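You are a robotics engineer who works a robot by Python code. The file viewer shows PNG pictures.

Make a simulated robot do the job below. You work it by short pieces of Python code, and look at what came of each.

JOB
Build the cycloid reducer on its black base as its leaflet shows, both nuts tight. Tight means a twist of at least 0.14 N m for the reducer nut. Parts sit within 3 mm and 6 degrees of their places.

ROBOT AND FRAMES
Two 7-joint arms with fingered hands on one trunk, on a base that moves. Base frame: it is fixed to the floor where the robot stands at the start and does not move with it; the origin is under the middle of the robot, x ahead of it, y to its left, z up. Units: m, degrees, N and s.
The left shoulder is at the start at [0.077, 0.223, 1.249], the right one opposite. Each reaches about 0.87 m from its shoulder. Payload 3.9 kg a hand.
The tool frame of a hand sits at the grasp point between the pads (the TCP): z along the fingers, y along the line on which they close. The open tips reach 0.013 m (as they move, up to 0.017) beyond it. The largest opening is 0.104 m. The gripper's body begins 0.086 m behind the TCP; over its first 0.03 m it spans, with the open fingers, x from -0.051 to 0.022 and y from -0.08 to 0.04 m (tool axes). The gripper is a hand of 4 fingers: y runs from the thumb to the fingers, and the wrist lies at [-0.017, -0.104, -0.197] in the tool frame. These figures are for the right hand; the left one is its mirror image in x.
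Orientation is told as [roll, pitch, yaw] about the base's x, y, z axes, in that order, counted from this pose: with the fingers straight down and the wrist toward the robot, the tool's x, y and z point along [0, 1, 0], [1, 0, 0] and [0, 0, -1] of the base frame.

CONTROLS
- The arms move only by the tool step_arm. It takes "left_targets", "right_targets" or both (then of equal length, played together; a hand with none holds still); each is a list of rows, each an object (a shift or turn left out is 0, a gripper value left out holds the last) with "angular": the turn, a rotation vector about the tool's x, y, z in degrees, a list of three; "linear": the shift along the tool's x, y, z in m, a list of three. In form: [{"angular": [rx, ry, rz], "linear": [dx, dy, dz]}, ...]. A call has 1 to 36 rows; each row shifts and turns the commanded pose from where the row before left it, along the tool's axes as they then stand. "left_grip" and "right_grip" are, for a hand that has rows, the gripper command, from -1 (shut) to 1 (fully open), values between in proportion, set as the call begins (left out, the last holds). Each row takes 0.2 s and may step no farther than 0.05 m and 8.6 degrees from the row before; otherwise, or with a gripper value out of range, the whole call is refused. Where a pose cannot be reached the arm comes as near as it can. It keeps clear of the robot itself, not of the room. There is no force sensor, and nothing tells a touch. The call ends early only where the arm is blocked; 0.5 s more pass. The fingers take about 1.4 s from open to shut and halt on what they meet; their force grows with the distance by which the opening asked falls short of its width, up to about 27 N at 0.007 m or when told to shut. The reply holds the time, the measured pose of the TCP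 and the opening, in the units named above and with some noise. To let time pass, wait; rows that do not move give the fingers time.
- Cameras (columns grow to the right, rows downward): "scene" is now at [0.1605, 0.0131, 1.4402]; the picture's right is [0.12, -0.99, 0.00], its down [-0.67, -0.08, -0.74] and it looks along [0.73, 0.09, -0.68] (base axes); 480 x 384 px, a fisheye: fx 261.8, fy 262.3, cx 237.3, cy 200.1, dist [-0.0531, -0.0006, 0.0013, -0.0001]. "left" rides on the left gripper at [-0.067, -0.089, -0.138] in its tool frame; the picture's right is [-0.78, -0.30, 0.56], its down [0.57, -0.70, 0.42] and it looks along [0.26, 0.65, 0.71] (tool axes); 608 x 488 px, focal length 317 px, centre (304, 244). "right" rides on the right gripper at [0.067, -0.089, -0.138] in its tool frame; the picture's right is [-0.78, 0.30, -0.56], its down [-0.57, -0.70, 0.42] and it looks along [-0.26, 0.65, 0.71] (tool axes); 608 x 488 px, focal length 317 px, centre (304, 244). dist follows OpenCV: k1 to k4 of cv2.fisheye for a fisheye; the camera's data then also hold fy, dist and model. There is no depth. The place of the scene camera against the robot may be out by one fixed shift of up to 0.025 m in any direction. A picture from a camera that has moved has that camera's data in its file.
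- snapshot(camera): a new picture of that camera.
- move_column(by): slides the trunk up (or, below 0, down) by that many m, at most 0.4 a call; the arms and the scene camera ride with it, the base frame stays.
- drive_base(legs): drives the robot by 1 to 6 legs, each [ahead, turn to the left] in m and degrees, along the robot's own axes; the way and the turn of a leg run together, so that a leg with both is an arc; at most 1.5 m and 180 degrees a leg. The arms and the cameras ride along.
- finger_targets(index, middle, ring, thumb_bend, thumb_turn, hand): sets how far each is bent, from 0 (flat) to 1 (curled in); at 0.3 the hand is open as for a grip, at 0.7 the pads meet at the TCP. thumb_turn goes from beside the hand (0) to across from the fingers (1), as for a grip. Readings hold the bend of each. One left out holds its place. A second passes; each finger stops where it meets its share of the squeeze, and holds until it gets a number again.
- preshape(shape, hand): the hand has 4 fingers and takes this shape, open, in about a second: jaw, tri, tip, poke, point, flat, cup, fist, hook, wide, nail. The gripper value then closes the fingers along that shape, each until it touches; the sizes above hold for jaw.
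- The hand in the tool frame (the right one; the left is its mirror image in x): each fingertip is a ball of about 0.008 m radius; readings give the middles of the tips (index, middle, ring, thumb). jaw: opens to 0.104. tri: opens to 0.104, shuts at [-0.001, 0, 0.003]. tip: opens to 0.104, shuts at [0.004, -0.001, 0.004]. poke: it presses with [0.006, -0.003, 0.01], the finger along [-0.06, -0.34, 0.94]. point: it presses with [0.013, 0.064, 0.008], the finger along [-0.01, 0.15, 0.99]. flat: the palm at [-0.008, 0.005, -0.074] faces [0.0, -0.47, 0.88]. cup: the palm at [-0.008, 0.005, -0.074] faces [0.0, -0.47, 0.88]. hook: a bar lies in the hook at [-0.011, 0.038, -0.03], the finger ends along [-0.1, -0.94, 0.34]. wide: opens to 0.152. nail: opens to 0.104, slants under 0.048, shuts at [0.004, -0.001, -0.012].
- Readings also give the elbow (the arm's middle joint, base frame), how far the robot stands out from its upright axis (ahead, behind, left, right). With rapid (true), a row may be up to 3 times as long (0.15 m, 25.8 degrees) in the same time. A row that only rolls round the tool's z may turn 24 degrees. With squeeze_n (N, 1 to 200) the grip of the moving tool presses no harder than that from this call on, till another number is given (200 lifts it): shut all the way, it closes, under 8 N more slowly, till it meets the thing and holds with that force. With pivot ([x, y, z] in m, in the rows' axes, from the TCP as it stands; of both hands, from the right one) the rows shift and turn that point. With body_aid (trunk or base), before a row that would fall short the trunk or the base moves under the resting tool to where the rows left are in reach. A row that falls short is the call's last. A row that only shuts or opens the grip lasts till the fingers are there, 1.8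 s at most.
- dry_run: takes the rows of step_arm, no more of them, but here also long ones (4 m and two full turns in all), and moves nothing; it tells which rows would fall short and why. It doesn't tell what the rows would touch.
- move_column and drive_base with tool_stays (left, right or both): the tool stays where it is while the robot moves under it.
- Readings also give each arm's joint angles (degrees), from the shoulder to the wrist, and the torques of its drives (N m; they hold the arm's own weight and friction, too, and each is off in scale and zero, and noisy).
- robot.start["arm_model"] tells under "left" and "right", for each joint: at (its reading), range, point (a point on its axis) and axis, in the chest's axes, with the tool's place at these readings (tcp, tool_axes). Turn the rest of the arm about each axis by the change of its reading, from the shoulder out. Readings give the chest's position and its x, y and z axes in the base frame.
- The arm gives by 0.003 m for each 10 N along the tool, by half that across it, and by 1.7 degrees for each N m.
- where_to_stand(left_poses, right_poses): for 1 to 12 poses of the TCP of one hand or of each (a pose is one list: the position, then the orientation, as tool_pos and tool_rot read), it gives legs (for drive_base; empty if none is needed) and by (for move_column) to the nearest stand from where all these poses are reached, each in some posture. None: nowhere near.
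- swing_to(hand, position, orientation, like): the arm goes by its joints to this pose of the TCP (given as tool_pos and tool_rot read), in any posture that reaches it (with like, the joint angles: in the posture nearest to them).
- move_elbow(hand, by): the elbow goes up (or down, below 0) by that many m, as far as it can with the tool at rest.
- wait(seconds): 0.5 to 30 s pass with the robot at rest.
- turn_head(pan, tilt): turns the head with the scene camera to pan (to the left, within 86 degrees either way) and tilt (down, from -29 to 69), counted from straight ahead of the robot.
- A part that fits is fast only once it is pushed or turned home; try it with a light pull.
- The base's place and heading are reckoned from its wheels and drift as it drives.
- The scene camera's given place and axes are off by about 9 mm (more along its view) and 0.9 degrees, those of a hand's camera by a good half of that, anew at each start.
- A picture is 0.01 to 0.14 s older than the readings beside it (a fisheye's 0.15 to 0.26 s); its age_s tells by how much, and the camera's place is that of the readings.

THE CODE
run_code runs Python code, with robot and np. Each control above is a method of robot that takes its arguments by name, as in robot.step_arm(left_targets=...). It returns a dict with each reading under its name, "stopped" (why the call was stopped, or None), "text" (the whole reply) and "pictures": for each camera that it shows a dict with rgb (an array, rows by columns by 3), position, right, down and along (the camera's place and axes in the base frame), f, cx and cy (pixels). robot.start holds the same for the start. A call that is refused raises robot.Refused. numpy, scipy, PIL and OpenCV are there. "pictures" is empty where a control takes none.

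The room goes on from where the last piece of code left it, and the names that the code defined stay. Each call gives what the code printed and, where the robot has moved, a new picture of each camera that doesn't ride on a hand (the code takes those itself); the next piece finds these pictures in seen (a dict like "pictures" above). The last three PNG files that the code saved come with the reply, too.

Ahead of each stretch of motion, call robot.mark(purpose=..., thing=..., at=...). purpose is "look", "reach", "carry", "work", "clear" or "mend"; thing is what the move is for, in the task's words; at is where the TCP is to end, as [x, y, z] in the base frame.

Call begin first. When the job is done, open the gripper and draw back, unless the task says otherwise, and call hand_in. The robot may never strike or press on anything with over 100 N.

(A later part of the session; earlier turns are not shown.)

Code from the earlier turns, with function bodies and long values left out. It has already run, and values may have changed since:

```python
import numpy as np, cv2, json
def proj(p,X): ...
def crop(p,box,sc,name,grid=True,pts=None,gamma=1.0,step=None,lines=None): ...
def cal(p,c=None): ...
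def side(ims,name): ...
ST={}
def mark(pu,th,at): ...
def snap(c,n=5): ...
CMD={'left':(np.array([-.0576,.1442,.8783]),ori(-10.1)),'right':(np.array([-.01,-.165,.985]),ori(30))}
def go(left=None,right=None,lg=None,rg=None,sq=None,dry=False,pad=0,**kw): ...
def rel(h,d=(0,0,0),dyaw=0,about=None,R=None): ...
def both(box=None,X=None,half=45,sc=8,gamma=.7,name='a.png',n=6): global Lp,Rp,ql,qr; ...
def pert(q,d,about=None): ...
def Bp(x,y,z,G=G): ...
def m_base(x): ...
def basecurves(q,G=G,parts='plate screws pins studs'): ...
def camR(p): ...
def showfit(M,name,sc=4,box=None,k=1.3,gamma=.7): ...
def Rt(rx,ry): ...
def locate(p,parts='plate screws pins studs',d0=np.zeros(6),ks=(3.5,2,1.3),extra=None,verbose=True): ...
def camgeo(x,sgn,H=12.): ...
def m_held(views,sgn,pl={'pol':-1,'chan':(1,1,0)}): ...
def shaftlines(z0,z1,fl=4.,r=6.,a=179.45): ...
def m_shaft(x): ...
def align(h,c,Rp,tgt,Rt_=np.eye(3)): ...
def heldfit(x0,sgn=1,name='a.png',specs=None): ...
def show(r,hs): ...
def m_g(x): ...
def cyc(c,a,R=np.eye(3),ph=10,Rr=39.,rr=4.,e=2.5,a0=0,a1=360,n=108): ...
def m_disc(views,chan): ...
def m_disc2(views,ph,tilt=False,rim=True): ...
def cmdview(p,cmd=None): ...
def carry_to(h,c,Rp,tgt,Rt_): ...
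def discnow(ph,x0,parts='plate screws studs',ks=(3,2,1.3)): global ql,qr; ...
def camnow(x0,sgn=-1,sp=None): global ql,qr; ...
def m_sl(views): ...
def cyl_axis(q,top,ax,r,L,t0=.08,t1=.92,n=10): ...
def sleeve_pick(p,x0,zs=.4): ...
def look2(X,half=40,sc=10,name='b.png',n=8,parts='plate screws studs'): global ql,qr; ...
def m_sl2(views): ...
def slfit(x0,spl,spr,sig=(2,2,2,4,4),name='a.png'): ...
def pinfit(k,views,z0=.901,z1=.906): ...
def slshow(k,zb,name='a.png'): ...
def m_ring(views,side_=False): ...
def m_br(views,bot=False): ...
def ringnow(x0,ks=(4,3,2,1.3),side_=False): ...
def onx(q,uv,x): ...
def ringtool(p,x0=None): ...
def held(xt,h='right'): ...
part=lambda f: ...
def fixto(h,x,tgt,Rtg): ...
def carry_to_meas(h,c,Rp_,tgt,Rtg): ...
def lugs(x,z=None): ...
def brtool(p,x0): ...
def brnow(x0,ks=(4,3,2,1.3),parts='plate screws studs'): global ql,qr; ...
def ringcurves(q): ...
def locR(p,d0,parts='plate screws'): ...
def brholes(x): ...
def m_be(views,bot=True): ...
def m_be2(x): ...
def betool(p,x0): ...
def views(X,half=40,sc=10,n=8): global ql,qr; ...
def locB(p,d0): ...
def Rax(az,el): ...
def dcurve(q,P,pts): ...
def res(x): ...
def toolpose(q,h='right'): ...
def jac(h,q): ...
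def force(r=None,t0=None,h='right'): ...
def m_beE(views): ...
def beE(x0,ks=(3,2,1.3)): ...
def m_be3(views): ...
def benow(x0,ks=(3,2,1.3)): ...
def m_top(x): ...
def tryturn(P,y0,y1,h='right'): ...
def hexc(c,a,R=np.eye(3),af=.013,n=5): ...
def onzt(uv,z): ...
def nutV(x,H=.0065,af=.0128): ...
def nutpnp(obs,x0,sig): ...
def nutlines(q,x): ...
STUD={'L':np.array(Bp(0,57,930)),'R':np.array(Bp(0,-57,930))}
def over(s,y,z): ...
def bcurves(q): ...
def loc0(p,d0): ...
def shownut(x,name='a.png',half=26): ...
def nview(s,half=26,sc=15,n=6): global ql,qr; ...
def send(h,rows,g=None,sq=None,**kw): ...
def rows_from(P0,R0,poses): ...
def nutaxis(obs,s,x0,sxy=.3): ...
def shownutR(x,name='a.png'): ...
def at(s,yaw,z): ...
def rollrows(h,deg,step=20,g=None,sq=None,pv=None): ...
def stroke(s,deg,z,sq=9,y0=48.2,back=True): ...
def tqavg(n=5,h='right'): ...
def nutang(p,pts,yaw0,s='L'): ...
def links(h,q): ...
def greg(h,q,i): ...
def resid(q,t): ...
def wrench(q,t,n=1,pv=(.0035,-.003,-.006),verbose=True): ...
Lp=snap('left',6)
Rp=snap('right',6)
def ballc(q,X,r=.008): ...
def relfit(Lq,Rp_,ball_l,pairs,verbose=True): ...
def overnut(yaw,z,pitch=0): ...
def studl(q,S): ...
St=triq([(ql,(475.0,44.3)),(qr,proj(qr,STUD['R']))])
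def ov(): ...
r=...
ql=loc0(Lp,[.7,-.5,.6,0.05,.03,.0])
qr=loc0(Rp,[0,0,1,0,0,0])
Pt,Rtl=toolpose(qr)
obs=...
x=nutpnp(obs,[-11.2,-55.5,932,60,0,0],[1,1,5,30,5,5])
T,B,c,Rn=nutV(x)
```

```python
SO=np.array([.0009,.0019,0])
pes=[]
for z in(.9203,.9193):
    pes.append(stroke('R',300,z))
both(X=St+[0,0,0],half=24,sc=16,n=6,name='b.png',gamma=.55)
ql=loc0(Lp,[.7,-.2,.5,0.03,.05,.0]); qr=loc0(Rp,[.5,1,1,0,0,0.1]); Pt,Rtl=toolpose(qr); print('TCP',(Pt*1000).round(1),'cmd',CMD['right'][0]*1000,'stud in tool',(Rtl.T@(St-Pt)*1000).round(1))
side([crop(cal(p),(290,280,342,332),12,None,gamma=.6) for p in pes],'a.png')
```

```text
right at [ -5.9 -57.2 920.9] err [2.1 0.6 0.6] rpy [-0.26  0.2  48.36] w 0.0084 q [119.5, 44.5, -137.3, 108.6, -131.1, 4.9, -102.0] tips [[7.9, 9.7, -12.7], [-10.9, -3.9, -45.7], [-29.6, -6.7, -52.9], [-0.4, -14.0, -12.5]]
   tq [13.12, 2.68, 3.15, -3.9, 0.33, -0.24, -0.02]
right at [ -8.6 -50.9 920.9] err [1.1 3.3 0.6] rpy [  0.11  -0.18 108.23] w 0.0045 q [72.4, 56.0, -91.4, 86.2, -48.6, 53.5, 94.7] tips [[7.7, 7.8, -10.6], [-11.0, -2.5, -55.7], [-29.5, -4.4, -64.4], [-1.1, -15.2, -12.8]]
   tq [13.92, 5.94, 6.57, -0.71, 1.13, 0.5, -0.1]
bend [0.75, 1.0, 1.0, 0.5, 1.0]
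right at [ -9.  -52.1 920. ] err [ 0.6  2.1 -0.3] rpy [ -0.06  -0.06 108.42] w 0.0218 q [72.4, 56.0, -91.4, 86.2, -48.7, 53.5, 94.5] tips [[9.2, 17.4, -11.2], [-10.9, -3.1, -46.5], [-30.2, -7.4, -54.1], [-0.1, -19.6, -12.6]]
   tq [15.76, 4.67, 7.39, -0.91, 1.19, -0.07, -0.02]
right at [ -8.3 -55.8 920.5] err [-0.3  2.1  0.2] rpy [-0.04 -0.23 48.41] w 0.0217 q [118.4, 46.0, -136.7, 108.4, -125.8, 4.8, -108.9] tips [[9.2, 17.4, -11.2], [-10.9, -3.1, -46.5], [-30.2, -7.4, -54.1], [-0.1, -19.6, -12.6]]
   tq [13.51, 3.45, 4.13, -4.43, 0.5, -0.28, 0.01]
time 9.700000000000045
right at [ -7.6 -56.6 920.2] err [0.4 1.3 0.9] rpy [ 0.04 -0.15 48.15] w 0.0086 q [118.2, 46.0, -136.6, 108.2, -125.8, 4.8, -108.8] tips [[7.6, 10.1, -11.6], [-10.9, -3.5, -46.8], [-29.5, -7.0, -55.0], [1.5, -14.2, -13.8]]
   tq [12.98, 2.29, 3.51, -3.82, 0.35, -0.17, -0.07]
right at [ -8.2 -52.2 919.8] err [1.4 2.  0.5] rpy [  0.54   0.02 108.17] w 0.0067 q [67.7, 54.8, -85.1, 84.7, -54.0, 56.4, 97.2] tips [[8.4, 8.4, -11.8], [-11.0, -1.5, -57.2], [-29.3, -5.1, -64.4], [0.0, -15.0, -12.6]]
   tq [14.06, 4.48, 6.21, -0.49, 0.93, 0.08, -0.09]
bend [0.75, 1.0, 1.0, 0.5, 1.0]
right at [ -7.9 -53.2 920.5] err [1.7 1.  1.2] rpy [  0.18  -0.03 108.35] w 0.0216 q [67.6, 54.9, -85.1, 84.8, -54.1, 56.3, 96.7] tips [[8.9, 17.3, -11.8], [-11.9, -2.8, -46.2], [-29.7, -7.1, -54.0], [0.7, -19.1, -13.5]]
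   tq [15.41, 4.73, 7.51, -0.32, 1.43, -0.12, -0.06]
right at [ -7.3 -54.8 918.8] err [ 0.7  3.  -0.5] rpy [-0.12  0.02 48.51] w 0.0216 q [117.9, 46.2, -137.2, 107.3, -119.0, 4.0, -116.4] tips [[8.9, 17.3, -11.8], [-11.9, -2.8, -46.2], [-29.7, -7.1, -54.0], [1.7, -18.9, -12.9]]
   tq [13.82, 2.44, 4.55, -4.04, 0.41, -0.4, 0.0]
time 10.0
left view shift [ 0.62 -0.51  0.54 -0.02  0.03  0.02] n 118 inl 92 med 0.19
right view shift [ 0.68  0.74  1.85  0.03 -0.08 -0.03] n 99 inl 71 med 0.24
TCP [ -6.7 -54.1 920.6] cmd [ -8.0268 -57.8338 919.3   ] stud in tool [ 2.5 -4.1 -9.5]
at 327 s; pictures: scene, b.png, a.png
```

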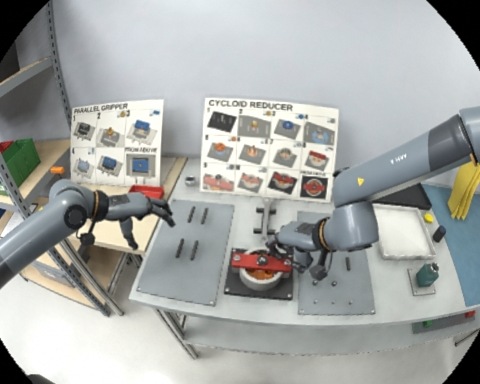

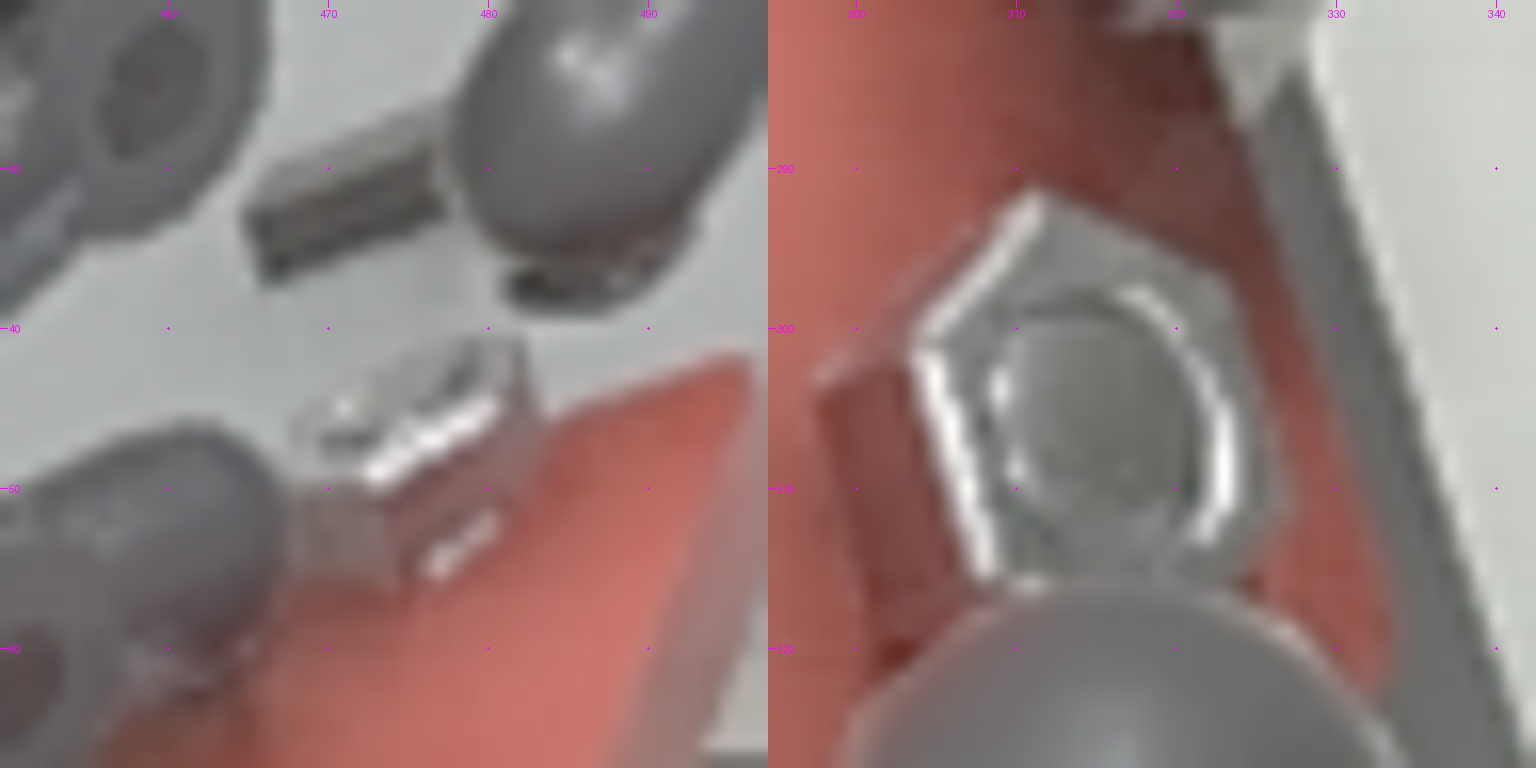

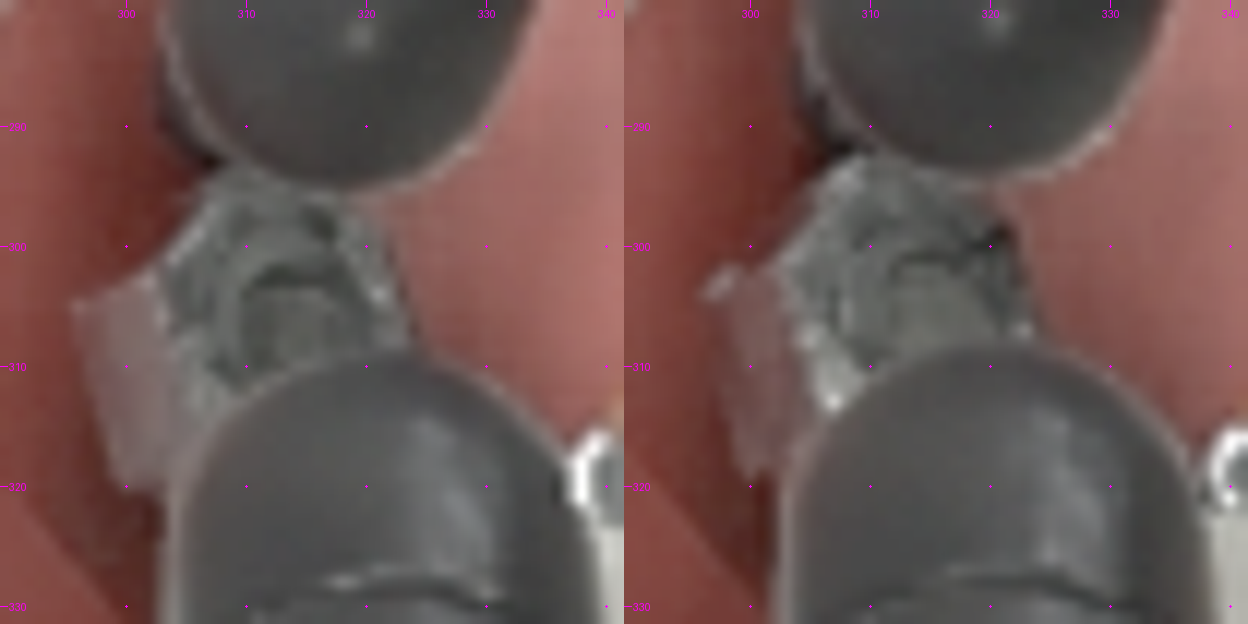

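```python
pe=stroke('R',300,.9183)
both(X=St+[0,0,-.002],half=24,sc=16,n=8,name='b.png',gamma=.55)
ql=loc0(Lp,[.7,-.2,.5,0.03,.05,.0]); qr=loc0(Rp,[.5,1,1,0,0,0.1]); Pt,Rtl=toolpose(qr); print('TCP',(Pt*1000).round(1),'cmd',CMD['right'][0]*1000,'stud in tool',(Rtl.T@(St-Pt)*1000).round(1))
```

```text
right at [ -7.2 -54.4 919.2] err [0.8 3.4 0.9] rpy [-0.14 -0.05 48.33] w 0.009 q [117.6, 46.2, -136.9, 107.2, -119.1, 4.1, -116.5] tips [[8.4, 8.2, -12.1], [-10.2, -3.2, -47.8], [-30.1, -6.7, -55.0], [0.8, -15.9, -14.5]]
   tq [13.78, 2.41, 2.91, -3.93, 0.36, -0.28, -0.12]
right at [ -8.1 -51.5 919.1] err [1.5 2.7 0.8] rpy [ -0.05   0.1  108.11] w 0.0057 q [67.3, 55.1, -83.9, 85.3, -54.9, 56.6, 97.7] tips [[8.0, 8.1, -11.2], [-10.6, -1.9, -57.7], [-30.1, -3.8, -63.9], [0.3, -16.0, -12.3]]
   tq [14.37, 4.14, 7.3, -1.18, 1.25, -0.28, -0.08]
bend [0.75, 1.0, 1.0, 0.5, 1.0]
right at [ -7.6 -51.2 918.7] err [2.  3.  0.4] rpy [ -0.11  -0.06 108.32] w 0.0212 q [67.1, 55.0, -83.9, 85.2, -54.8, 56.7, 97.3] tips [[8.8, 17.2, -10.5], [-10.8, -3.0, -45.8], [-30.1, -6.9, -54.0], [-0.2, -20.0, -13.3]]
   tq [15.14, 5.06, 7.76, -0.45, 1.35, -0.08, -0.06]
right at [ -6.3 -52.3 918.8] err [1.7 5.6 0.5] rpy [-0.16  0.01 48.64] w 0.0212 q [116.8, 46.8, -136.6, 107.0, -115.5, 4.1, -121.2] tips [[9.0, 17.8, -10.8], [-10.8, -3.0, -45.8], [-30.1, -6.9, -54.0], [-0.2, -20.0, -13.3]]
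   tq [14.2, 2.95, 4.25, -4.28, 0.47, -0.48, 0.01]
time 9.399999999999977
left view shift [ 0.69 -0.21  1.41 -0.09 -0.04  0.02] n 119 inl 94 med 0.17
right view shift [-1.76  0.21  0.65 -0.25  0.    0.17] n 98 inl 71 med 0.24
TCP [ -7.9 -52.  919.7] cmd [ -8.0268 -57.8338 918.3   ] stud in tool [  0.1  -4.9 -10.4]
at 336 s; pictures: scene, b.png
```

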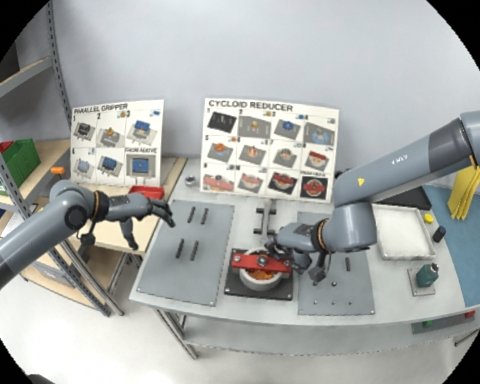

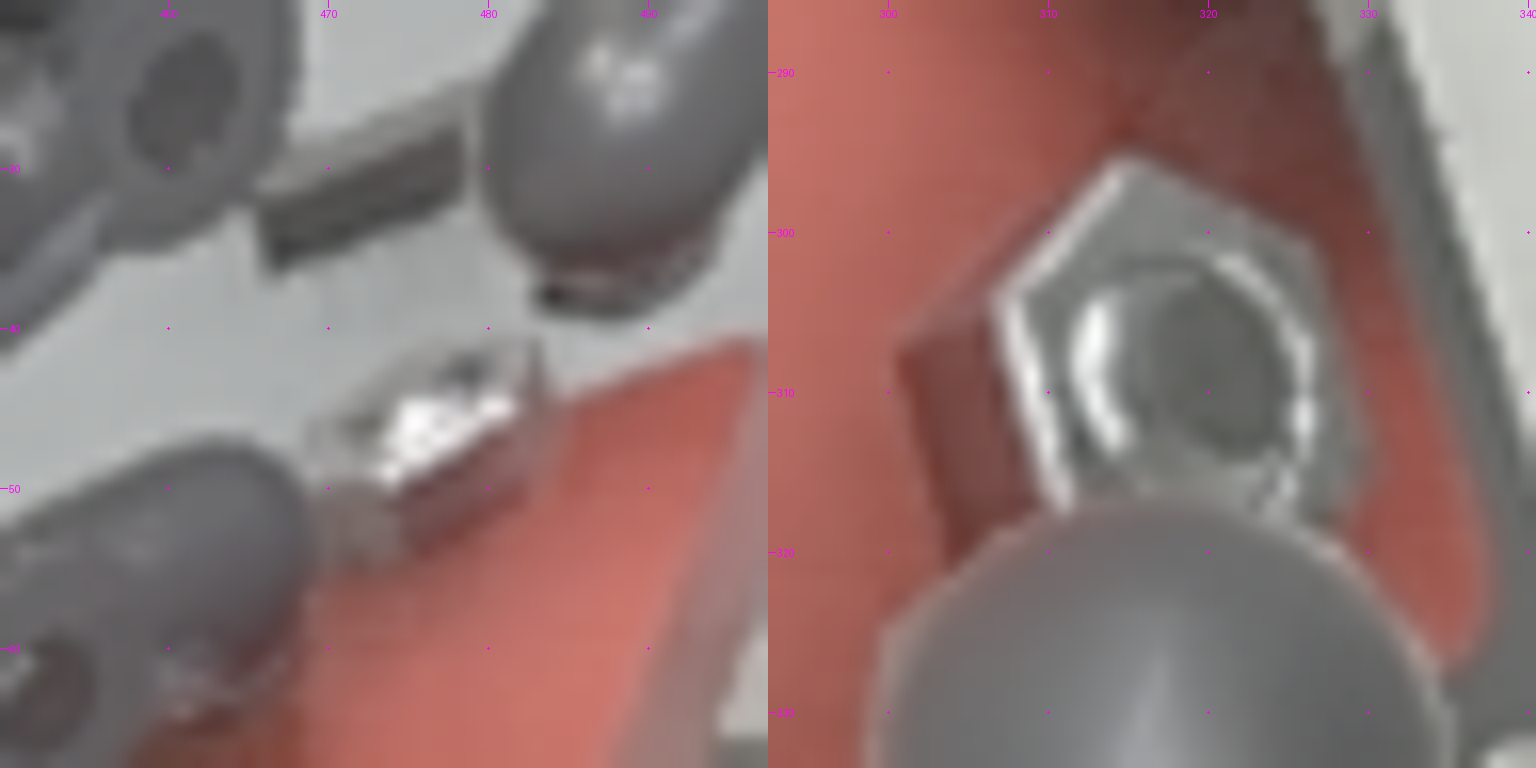

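```python
obs=[(qr,'t',0,(315,295.2)),(qr,'t',1,(306.6,303.9)),(qr,'t',5,(326.7,300.8)),(qr,'t',4,(330.2,315)),(qr,'b',1,(300.2,307)),
(ql,'t',0,(473,50)),(ql,'t',1,(481.7,45))]
x=nutpnp(obs,[-11.2,-55.5,929,60,0,0],[.5,.5,5,30,1,1])
T,B,c,Rn=nutV(x); print('nut in tool',(Rtl.T@(c-Pt)*1000).round(1))
ims=[]
for q,S,h in((ql,STUD['L'],16),(ql,STUD['R'],16),(qr,STUD['L'],16)):
    u=proj(q,S-[0,0,.004]).round().astype(int); ims.append(crop(q,(u[0]-h,u[1]-h,u[0]+h,u[1]+h),16,None,gamma=.55))
side(ims,'a.png')
r=robot.wait(seconds=.5); show(r,['right'])
```

```text
[-11.1 -55.  928.3  57.7  -0.   -0.9] sd [0.2 0.1 0.2 0.9 0.9 0.9] res [ 0.   0.2  0.4 -0.2 -0.4  0.2 -0.1 -0.1 -0.2  0.2  0.1 -0.4 -0.5  0. ]
nut in tool [ 0.3 -4.4 -8.7]
right at [ -6.8 -54.7 918.2] err [ 1.3  3.1 -0.1] rpy [-0.    0.15 48.32] w 0.0212 q [116.8, 46.8, -136.8, 106.8, -115.4, 4.0, -120.9] tips [[9.0, 17.8, -10.8], [-10.8, -3.0, -45.8], [-30.1, -6.9, -54.0], [-0.2, -20.0, -13.3]]
   tq [13.44, 2.84, 3.72, -4.63, 0.51, -0.35, -0.06]
at 337 s; pictures: scene, a.png
```

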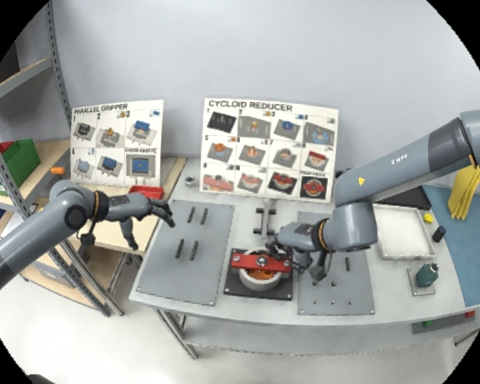

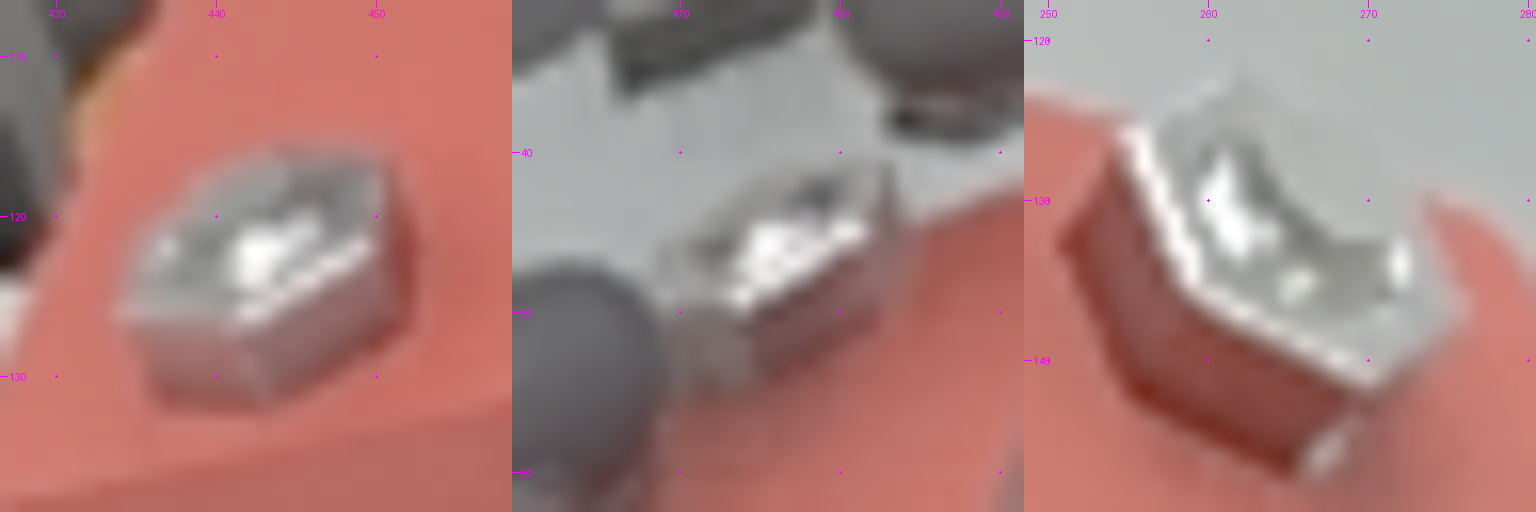

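```python
SO=np.array([.0010,.0023,0])
mark('work','reducer nut',at('R',48.2-300,.9174)[0])
r=go(right=[at('R',48.2,.9174)],rg=-1,sq=200,n=1,pad=2)
p0=snap('right',3)
r=rollrows('right',160,step=23)
T_,Q_=tqavg(2); wrench(Q_,T_,2)
p1=snap('right',3)
side([crop(cal(p),(290,280,342,332),14,None,gamma=.6) for p in (p0,p1)],'a.png')
print(ST["right joints allow a turn about the tool's z of"])
```

```text
right at [ -6.5 -54.4 919. ] err [1.7 3.8 1.6] rpy [ 0.04  0.08 48.35] w 0.0087 q [116.7, 46.8, -136.8, 106.7, -115.5, 4.0, -121.0] tips [[8.4, 9.0, -12.7], [-11.7, -3.0, -46.6], [-30.4, -6.6, -55.3], [1.3, -14.8, -14.5]]
   tq [13.56, 3.1, 3.68, -3.49, 0.5, -0.45, -0.04]
right at [-12.3 -56.1 918.4] err [3.7 2.6 1. ] rpy [   0.12   -0.1  -112.09] w 0.0051 q [86.7, 27.1, -96.5, 71.3, -87.2, 104.2, -7.5] tips [[7.8, 9.6, -11.7], [-11.6, -2.9, -53.9], [-29.7, -6.1, -61.4], [0.4, -13.9, -12.4]]
   tq [14.53, 1.94, 6.3, -0.63, 1.7, 0.39, -0.24]
tq [14.48  2.11  6.04 -0.78  1.68  0.4  -0.21] sd [0.08 0.24 0.36 0.21 0.02 0.02 0.04] tips [0.0078, 0.0096, -0.0117] [0.0004, -0.0139, -0.0124]
F on hand [ 3.6 -2.4  1.1] twist on hand 0.021 +- 0.055
[190.0, -260.0]
at 341 s; pictures: scene, a.png
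```

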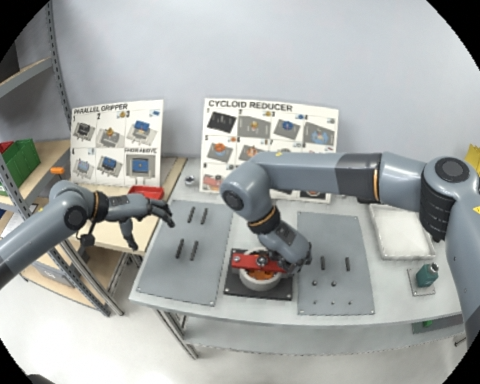

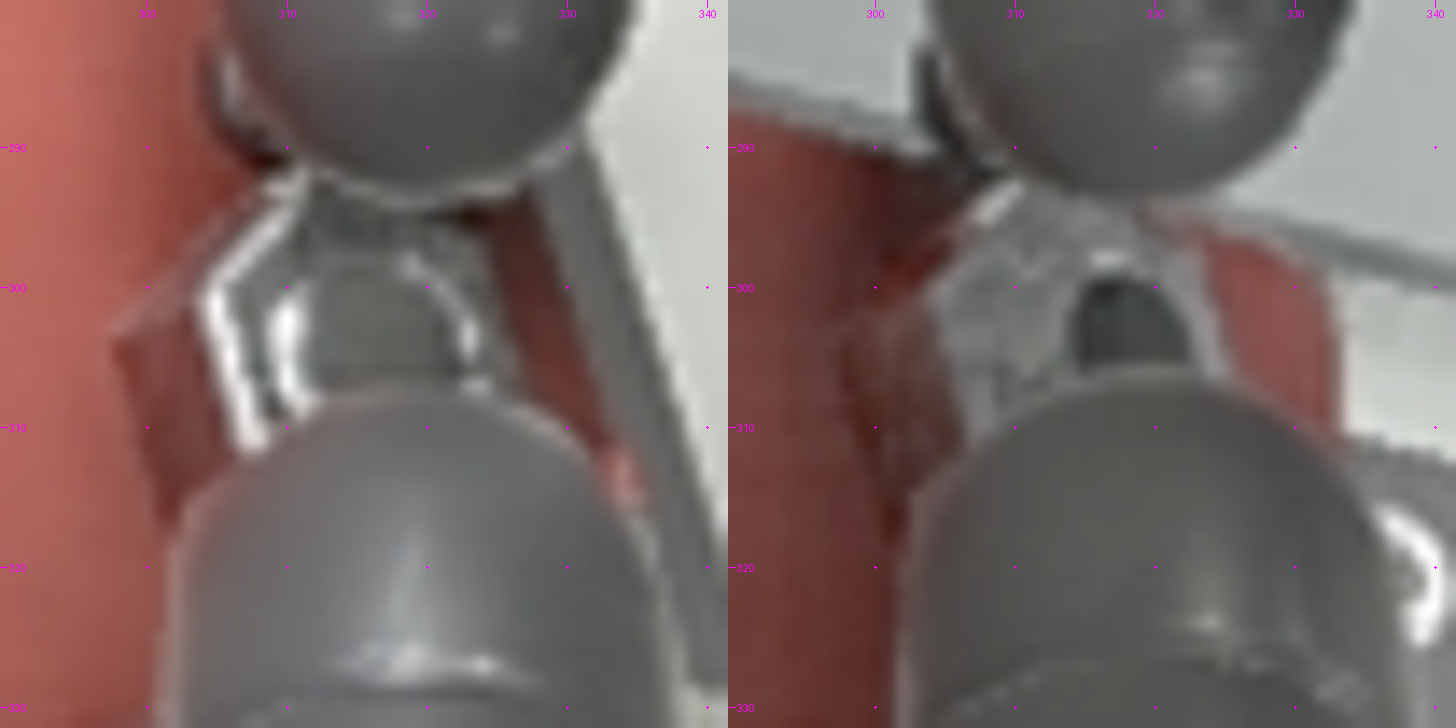

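```python
yaw=48.2-160; ps=[]
while yaw>-260:
    r=rollrows('right',46,step=23); yaw-=46
    T_,Q_=tqavg(2); w_=wrench(Q_,T_,2); ps.append(snap('right',3)); print('yaw',yaw)
    if w_[5]>.12 or r['right_fingertips'][3][0]<-.002 or r['stopped']: break
    if yaw<-240: break
side([crop(cal(p),(290,280,342,332),10,None,gamma=.6) for p in ps],'a.png')
print(ST["right joints allow a turn about the tool's z of"])
```

```text
right at [-13.  -54.3 919.1] err [2.4 1.3 1.7] rpy [  -0.16   -0.29 -158.  ] w 0.005 q [79.0, 28.4, -89.7, 59.5, -71.2, 104.5, 23.8] tips [[7.8, 9.6, -11.7], [-11.1, -2.8, -56.0], [-30.3, -4.8, -64.2], [0.4, -13.9, -12.4]]
   tq [14.99, 1.89, 4.54, -0.2, 1.35, 0.89, -0.03]
tq [14.91  2.08  4.77 -0.56  1.42  0.82 -0.05] sd [0.11 0.27 0.32 0.5  0.11 0.1  0.03] tips [0.0078, 0.0096, -0.0117] [0.0004, -0.0139, -0.0124]
F on hand [ 4.2 -0.4  2.2] twist on hand 0.012 +- 0.054
yaw -157.8
right at [-10.5 -52.4 919.4] err [2.4 1.5 2. ] rpy [  0.59  -0.36 155.99] w 0.005 q [71.9, 38.5, -84.2, 65.1, -58.6, 88.9, 59.4] tips [[7.8, 9.6, -11.7], [-11.1, -2.8, -56.0], [-30.3, -4.8, -64.2], [0.4, -13.9, -12.4]]
   tq [15.38, 2.55, 6.42, 0.25, 1.8, 0.03, -0.2]
tq [15.4   2.3   6.29  0.09  1.82  0.1  -0.11] sd [0.04 0.35 0.18 0.23 0.02 0.11 0.13] tips [0.0078, 0.0096, -0.0117] [0.0004, -0.0139, -0.0124]
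F on hand [ 2.4 -3.6  2.1] twist on hand -0.010 +- 0.052
yaw -203.8
right at [ -9.9 -52.3 920. ] err [-0.1  2.2  2.6] rpy [  0.5   -0.09 110.3 ] w 0.0046 q [64.6, 53.7, -80.2, 83.6, -57.5, 60.2, 96.9] tips [[7.8, 9.6, -11.7], [-11.1, -1.9, -57.3], [-30.1, -4.6, -64.8], [0.4, -13.9, -12.4]]
   tq [13.57, 3.45, 6.88, 0.02, 1.35, -0.21, -0.06]
tq [13.65  3.58  6.76 -0.2   1.3  -0.12 -0.06] sd [0.11 0.18 0.16 0.31 0.07 0.12 0.01] tips [0.0078, 0.0096, -0.0117] [0.0004, -0.0139, -0.0124]
F on hand [ 0.8 -2.2  3.1] twist on hand -0.018 +- 0.053
yaw -249.8
[50.0, -360.0]
at 345 s; pictures: scene, a.png
```

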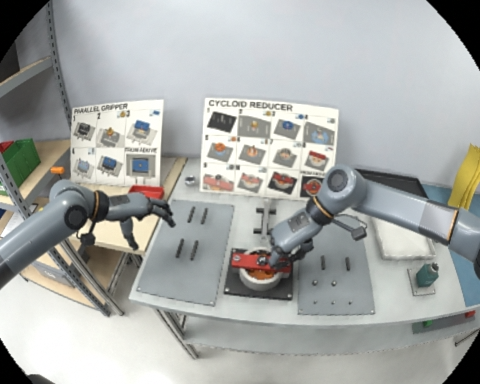

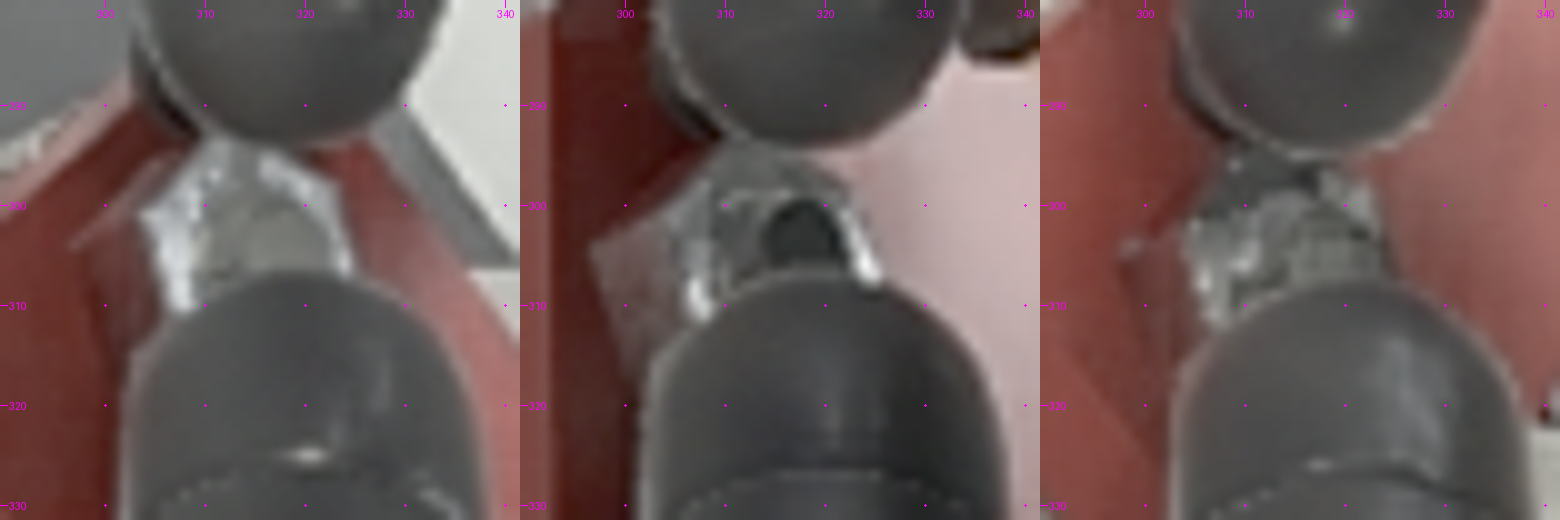

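```python
r=go(right=[rel('right')],rg=-.6,n=1,pad=1)
if r['right_width']>.016: r=rollrows('right',-180,step=23); yaw+=180
print(yaw)
T0,Q0=tqavg(3); wrench(Q0,T0,3)
both(X=St+[0,0,-.002],half=24,sc=16,n=8,name='b.png',gamma=.55)
ql=loc0(Lp,[.7,-.2,.5,0.03,.05,.0]); qr=loc0(Rp,[0,0,1,0,0,0]); Pt,Rtl=toolpose(qr); print('TCP',(Pt*1000).round(1),'cmd',CMD['right'][0]*1000,'stud in tool',(Rtl.T@(St-Pt)*1000).round(1))
```

```text
right at [ -9.2 -52.  918.1] err [0.6 2.5 0.7] rpy [  0.17  -0.   110.36] w 0.0221 q [64.5, 53.8, -80.2, 83.7, -57.6, 59.9, 96.6] tips [[8.5, 17.4, -12.3], [-11.3, -3.8, -46.3], [-30.3, -6.8, -54.5], [0.1, -19.5, -13.0]]
   tq [15.39, 4.46, 7.27, -0.82, 1.41, -0.18, 0.04]
right at [-11.5 -57.6 918.1] err [2.8 3.4 0.7] rpy [ -0.22   0.12 -69.17] w 0.0222 q [92.8, 32.7, -101.0, 90.5, -103.6, 93.9, -33.0] tips [[8.6, 18.6, -12.4], [-11.3, -3.8, -46.3], [-30.3, -6.8, -54.5], [1.0, -20.4, -12.7]]
   tq [15.33, 3.99, 6.2, -2.92, 0.58, 0.45, 0.02]
-69.80000000000001
tq [15.26  3.89  6.31 -2.55  0.51  0.48 -0.  ] sd [0.28 0.09 0.11 0.39 0.1  0.05 0.03] tips [0.0086, 0.0186, -0.0124] [0.001, -0.0204, -0.0127]
F on hand [ 0.1 -0.4 -1.5] twist on hand 0.063 +- 0.049
left view shift [ 0.87 -0.02  1.74 -0.12 -0.1   0.01] n 120 inl 90 med 0.15
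right view shift [-0.86 -1.69  0.02 -0.11 -0.12  0.06] n 46 inl 37 med 0.06
TCP [-13.2 -59.4 918.6] cmd [-14.3385 -61.0629 917.4   ] stud in tool [  3.2  -2.9 -11.5]
at 350 s; pictures: scene, b.png
```

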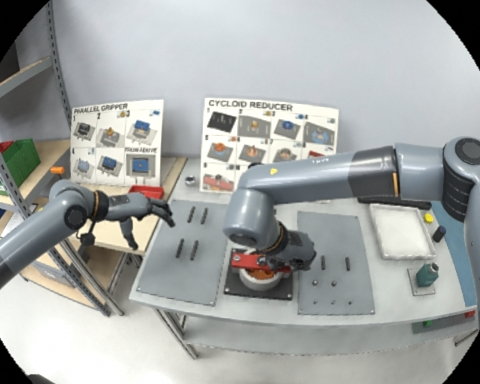

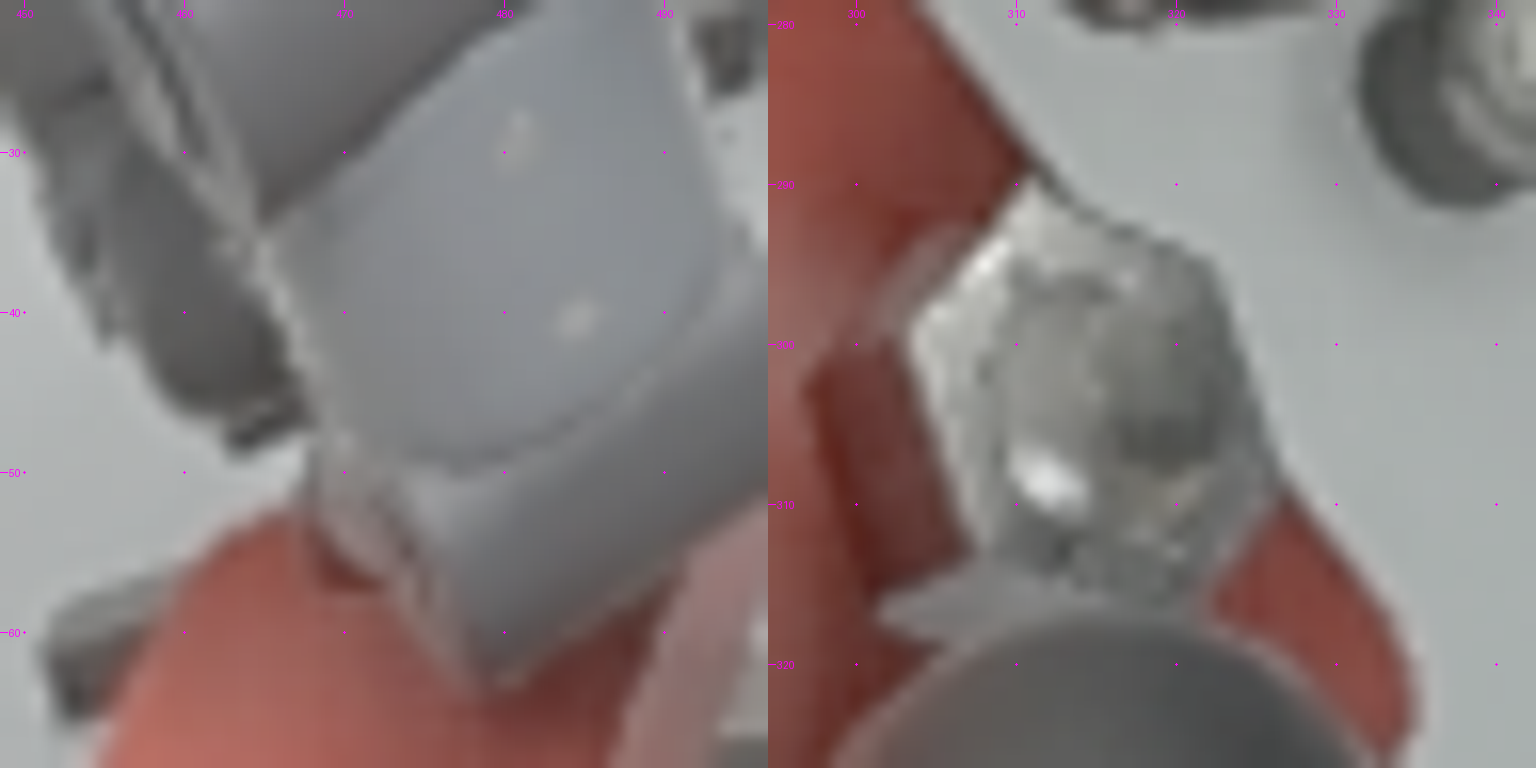

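```python
mark('work','reducer nut',at('R',-160,.9174)[0])
r=go(right=[rel('right')],rg=-1,sq=200,n=1,pad=2)
ps=[snap('right',3)]
while yaw>-215:
    r=rollrows('right',36,step=18); yaw-=36
    T_,Q_=tqavg(3); w_=wrench(Q_,T_,3); ps.append(snap('right',3)); print('yaw',yaw)
    if w_[5]>.13 or r['right_fingertips'][3][0]<-.002 or r['stopped']: break
side([crop(cal(p),(290,280,342,332),min(12,30//len(ps)),None,gamma=.6) for p in ps],'a.png')
print(ST["right joints allow a turn about the tool's z of"])
```

```text
right at [-12.  -57.5 918.2] err [2.4 3.6 0.8] rpy [ -0.21   0.07 -69.62] w 0.0057 q [92.8, 32.8, -100.9, 90.4, -103.4, 94.1, -32.8] tips [[8.8, 8.9, -10.9], [-11.2, -3.3, -53.2], [-29.9, -5.5, -61.7], [0.6, -14.2, -12.6]]
   tq [14.6, 3.39, 6.07, -2.13, 0.84, 0.15, -0.08]
right at [-11.9 -56.5 918.9] err [3.9 2.6 1.5] rpy [   0.09    0.11 -105.18] w 0.0048 q [87.4, 28.1, -96.6, 74.6, -90.2, 103.2, -11.8] tips [[8.8, 8.9, -10.9], [-10.7, -1.9, -56.0], [-29.6, -4.9, -62.7], [-2.3, -14.0, -13.4]]
   tq [12.38, 2.15, 5.14, -0.6, 1.71, 0.71, -0.11]
tq [13.13  2.34  4.85 -0.6   1.76  0.75 -0.16] sd [0.7  0.17 0.26 0.01 0.05 0.03 0.06] tips [0.0088, 0.0089, -0.0109] [-0.0023, -0.014, -0.0134]
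F on hand [ 5.3 -0.3  2.5] twist on hand 0.106 +- 0.050
yaw -105.80000000000001
[190.0, -250.0]
at 354 s; pictures: scene, a.png
```

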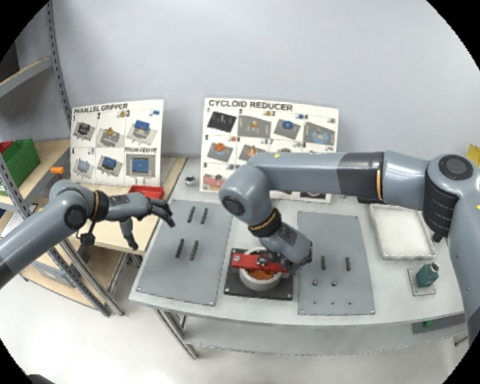

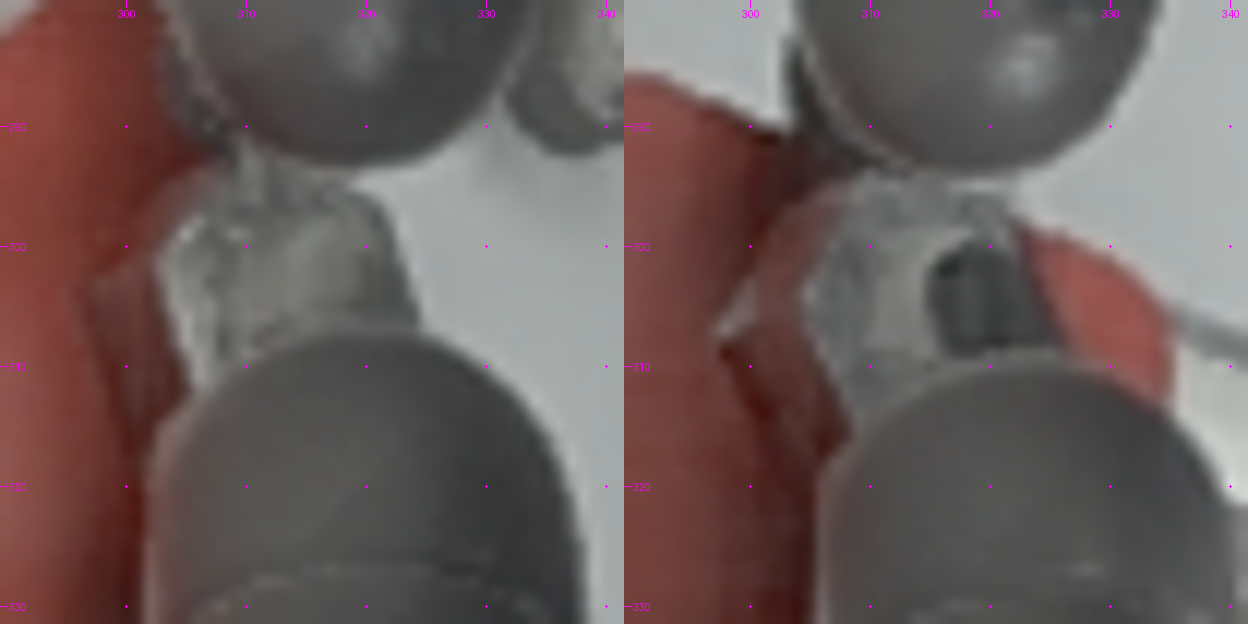

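```python
ps=[]
for d in(20,14):
    r=rollrows('right',d,step=10); yaw-=d
    Tl,Ql=tqavg(5); w_=wrench(Ql,Tl,5); ps.append(snap('right',3)); print('yaw',yaw)
    if w_[5]>.29: break
side([crop(cal(p),(290,280,342,332),12,None,gamma=.6) for p in ps],'a.png')
```

```text
right at [-11.  -55.3 918.2] err [5.1 2.5 0.8] rpy [   0.2    0.1 -125.6] w 0.0035 q [86.0, 26.7, -97.0, 66.6, -80.3, 104.1, 0.9] tips [[8.8, 8.9, -10.9], [-11.0, -2.5, -57.6], [-29.7, -5.5, -63.6], [-2.1, -13.9, -12.7]]
   tq [14.71, 1.38, 5.71, -0.49, 2.28, 0.11, -0.24]
tq [14.47  1.21  5.8  -0.74  2.11  0.23 -0.15] sd [0.23 0.28 0.44 0.43 0.25 0.11 0.06] tips [0.0088, 0.0089, -0.0109] [-0.0023, -0.0142, -0.0112]
F on hand [ 4.3 -3.8  2.2] twist on hand 0.183 +- 0.046
yaw -125.80000000000001
right at [-10.3 -56.2 920. ] err [5.6 0.6 2.6] rpy [   0.17    0.09 -139.3 ] w 0.0036 q [83.8, 27.1, -95.2, 62.8, -75.5, 104.5, 10.0] tips [[8.8, 8.9, -10.9], [-11.0, -2.5, -57.6], [-29.7, -5.5, -63.6], [0.4, -13.7, -12.3]]
   tq [13.7, -0.49, 5.27, 0.22, 2.45, 0.68, -0.22]
tq [14.07 -0.47  5.78  0.44  2.59  0.39 -0.26] sd [0.25 0.25 0.34 0.19 0.08 0.17 0.05] tips [0.0088, 0.0089, -0.0109] [0.0004, -0.0137, -0.0123]
F on hand [ 7.  -5.   2.7] twist on hand 0.084 +- 0.045
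yaw -139.8
at 360 s; pictures: scene, a.png
```

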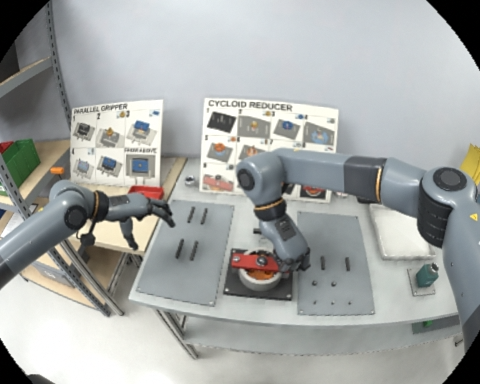

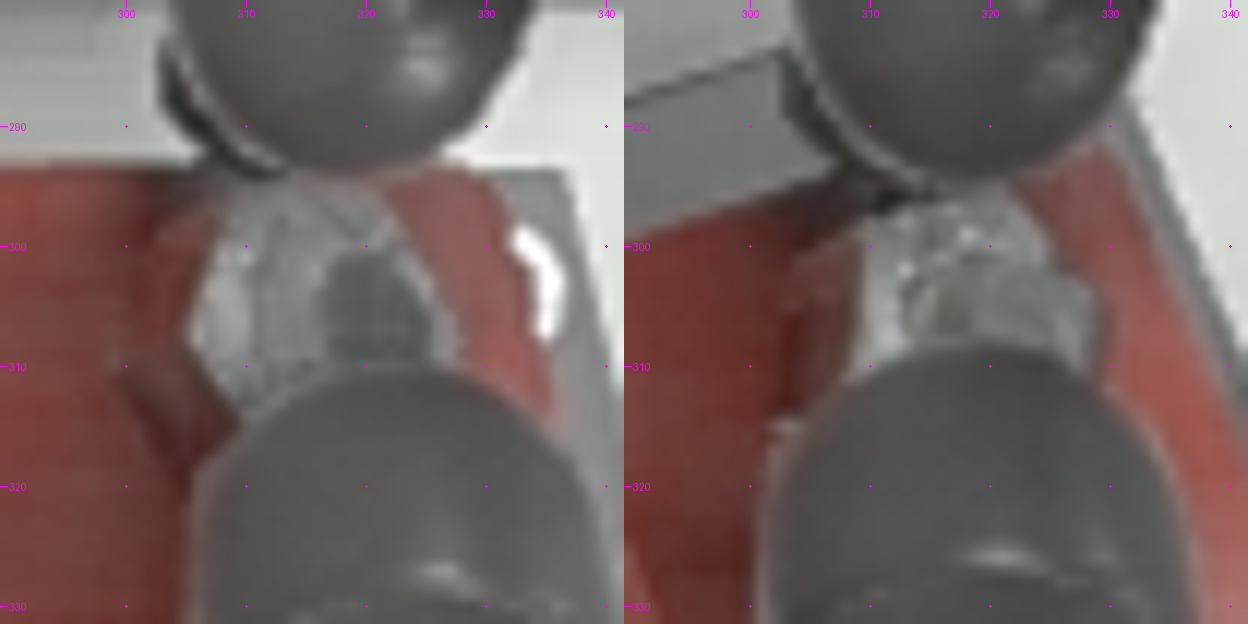

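```python
pt_=ps
r=go(right=[rel('right')],rg=-.6,n=1,pad=2)
T0,Q0=tqavg(5); wrench(Q0,T0,5)
both(X=St+[0,0,-.002],half=24,sc=16,n=8,name='b.png',gamma=.55)
ql=loc0(Lp,[.7,-.2,1,0.0,.0,.0]); qr=loc0(Rp,[0,0,0,0,0,0]); Pt,Rtl=toolpose(qr); print('TCP',(Pt*1000).round(1),'cmd',CMD['right'][0]*1000,'stud in tool',(Rtl.T@(St-Pt)*1000).round(1))
```

```text
right at [-13.  -54.8 918.2] err [3.  2.  0.8] rpy [   0.11    0.06 -139.41] w 0.0222 q [83.6, 27.0, -95.2, 63.0, -75.3, 104.4, 10.4] tips [[8.7, 18.2, -12.3], [-10.5, -2.7, -46.2], [-29.5, -7.1, -53.4], [1.4, -19.2, -13.1]]
   tq [16.88, 4.09, 5.82, -2.01, 1.0, 0.62, -0.07]
tq [16.88  3.86  5.93 -2.21  1.02  0.58 -0.04] sd [0.17 0.28 0.16 0.25 0.04 0.03 0.02] tips [0.0087, 0.0182, -0.0123] [0.0014, -0.0192, -0.0131]
F on hand [-0.4 -0.5 -1.1] twist on hand 0.016 +- 0.045
left view shift [ 0.87 -0.03  1.83 -0.11 -0.08  0.01] n 119 inl 87 med 0.15
right view shift [-0.05 -0.55  3.91  0.19  0.23  0.  ] n 57 inl 48 med 0.1
TCP [-13.1 -55.3 921.9] cmd [-15.9371 -56.7844 917.4   ] stud in tool [ 1.3 -1.2 -8.2]
at 364 s; pictures: scene, b.png
```

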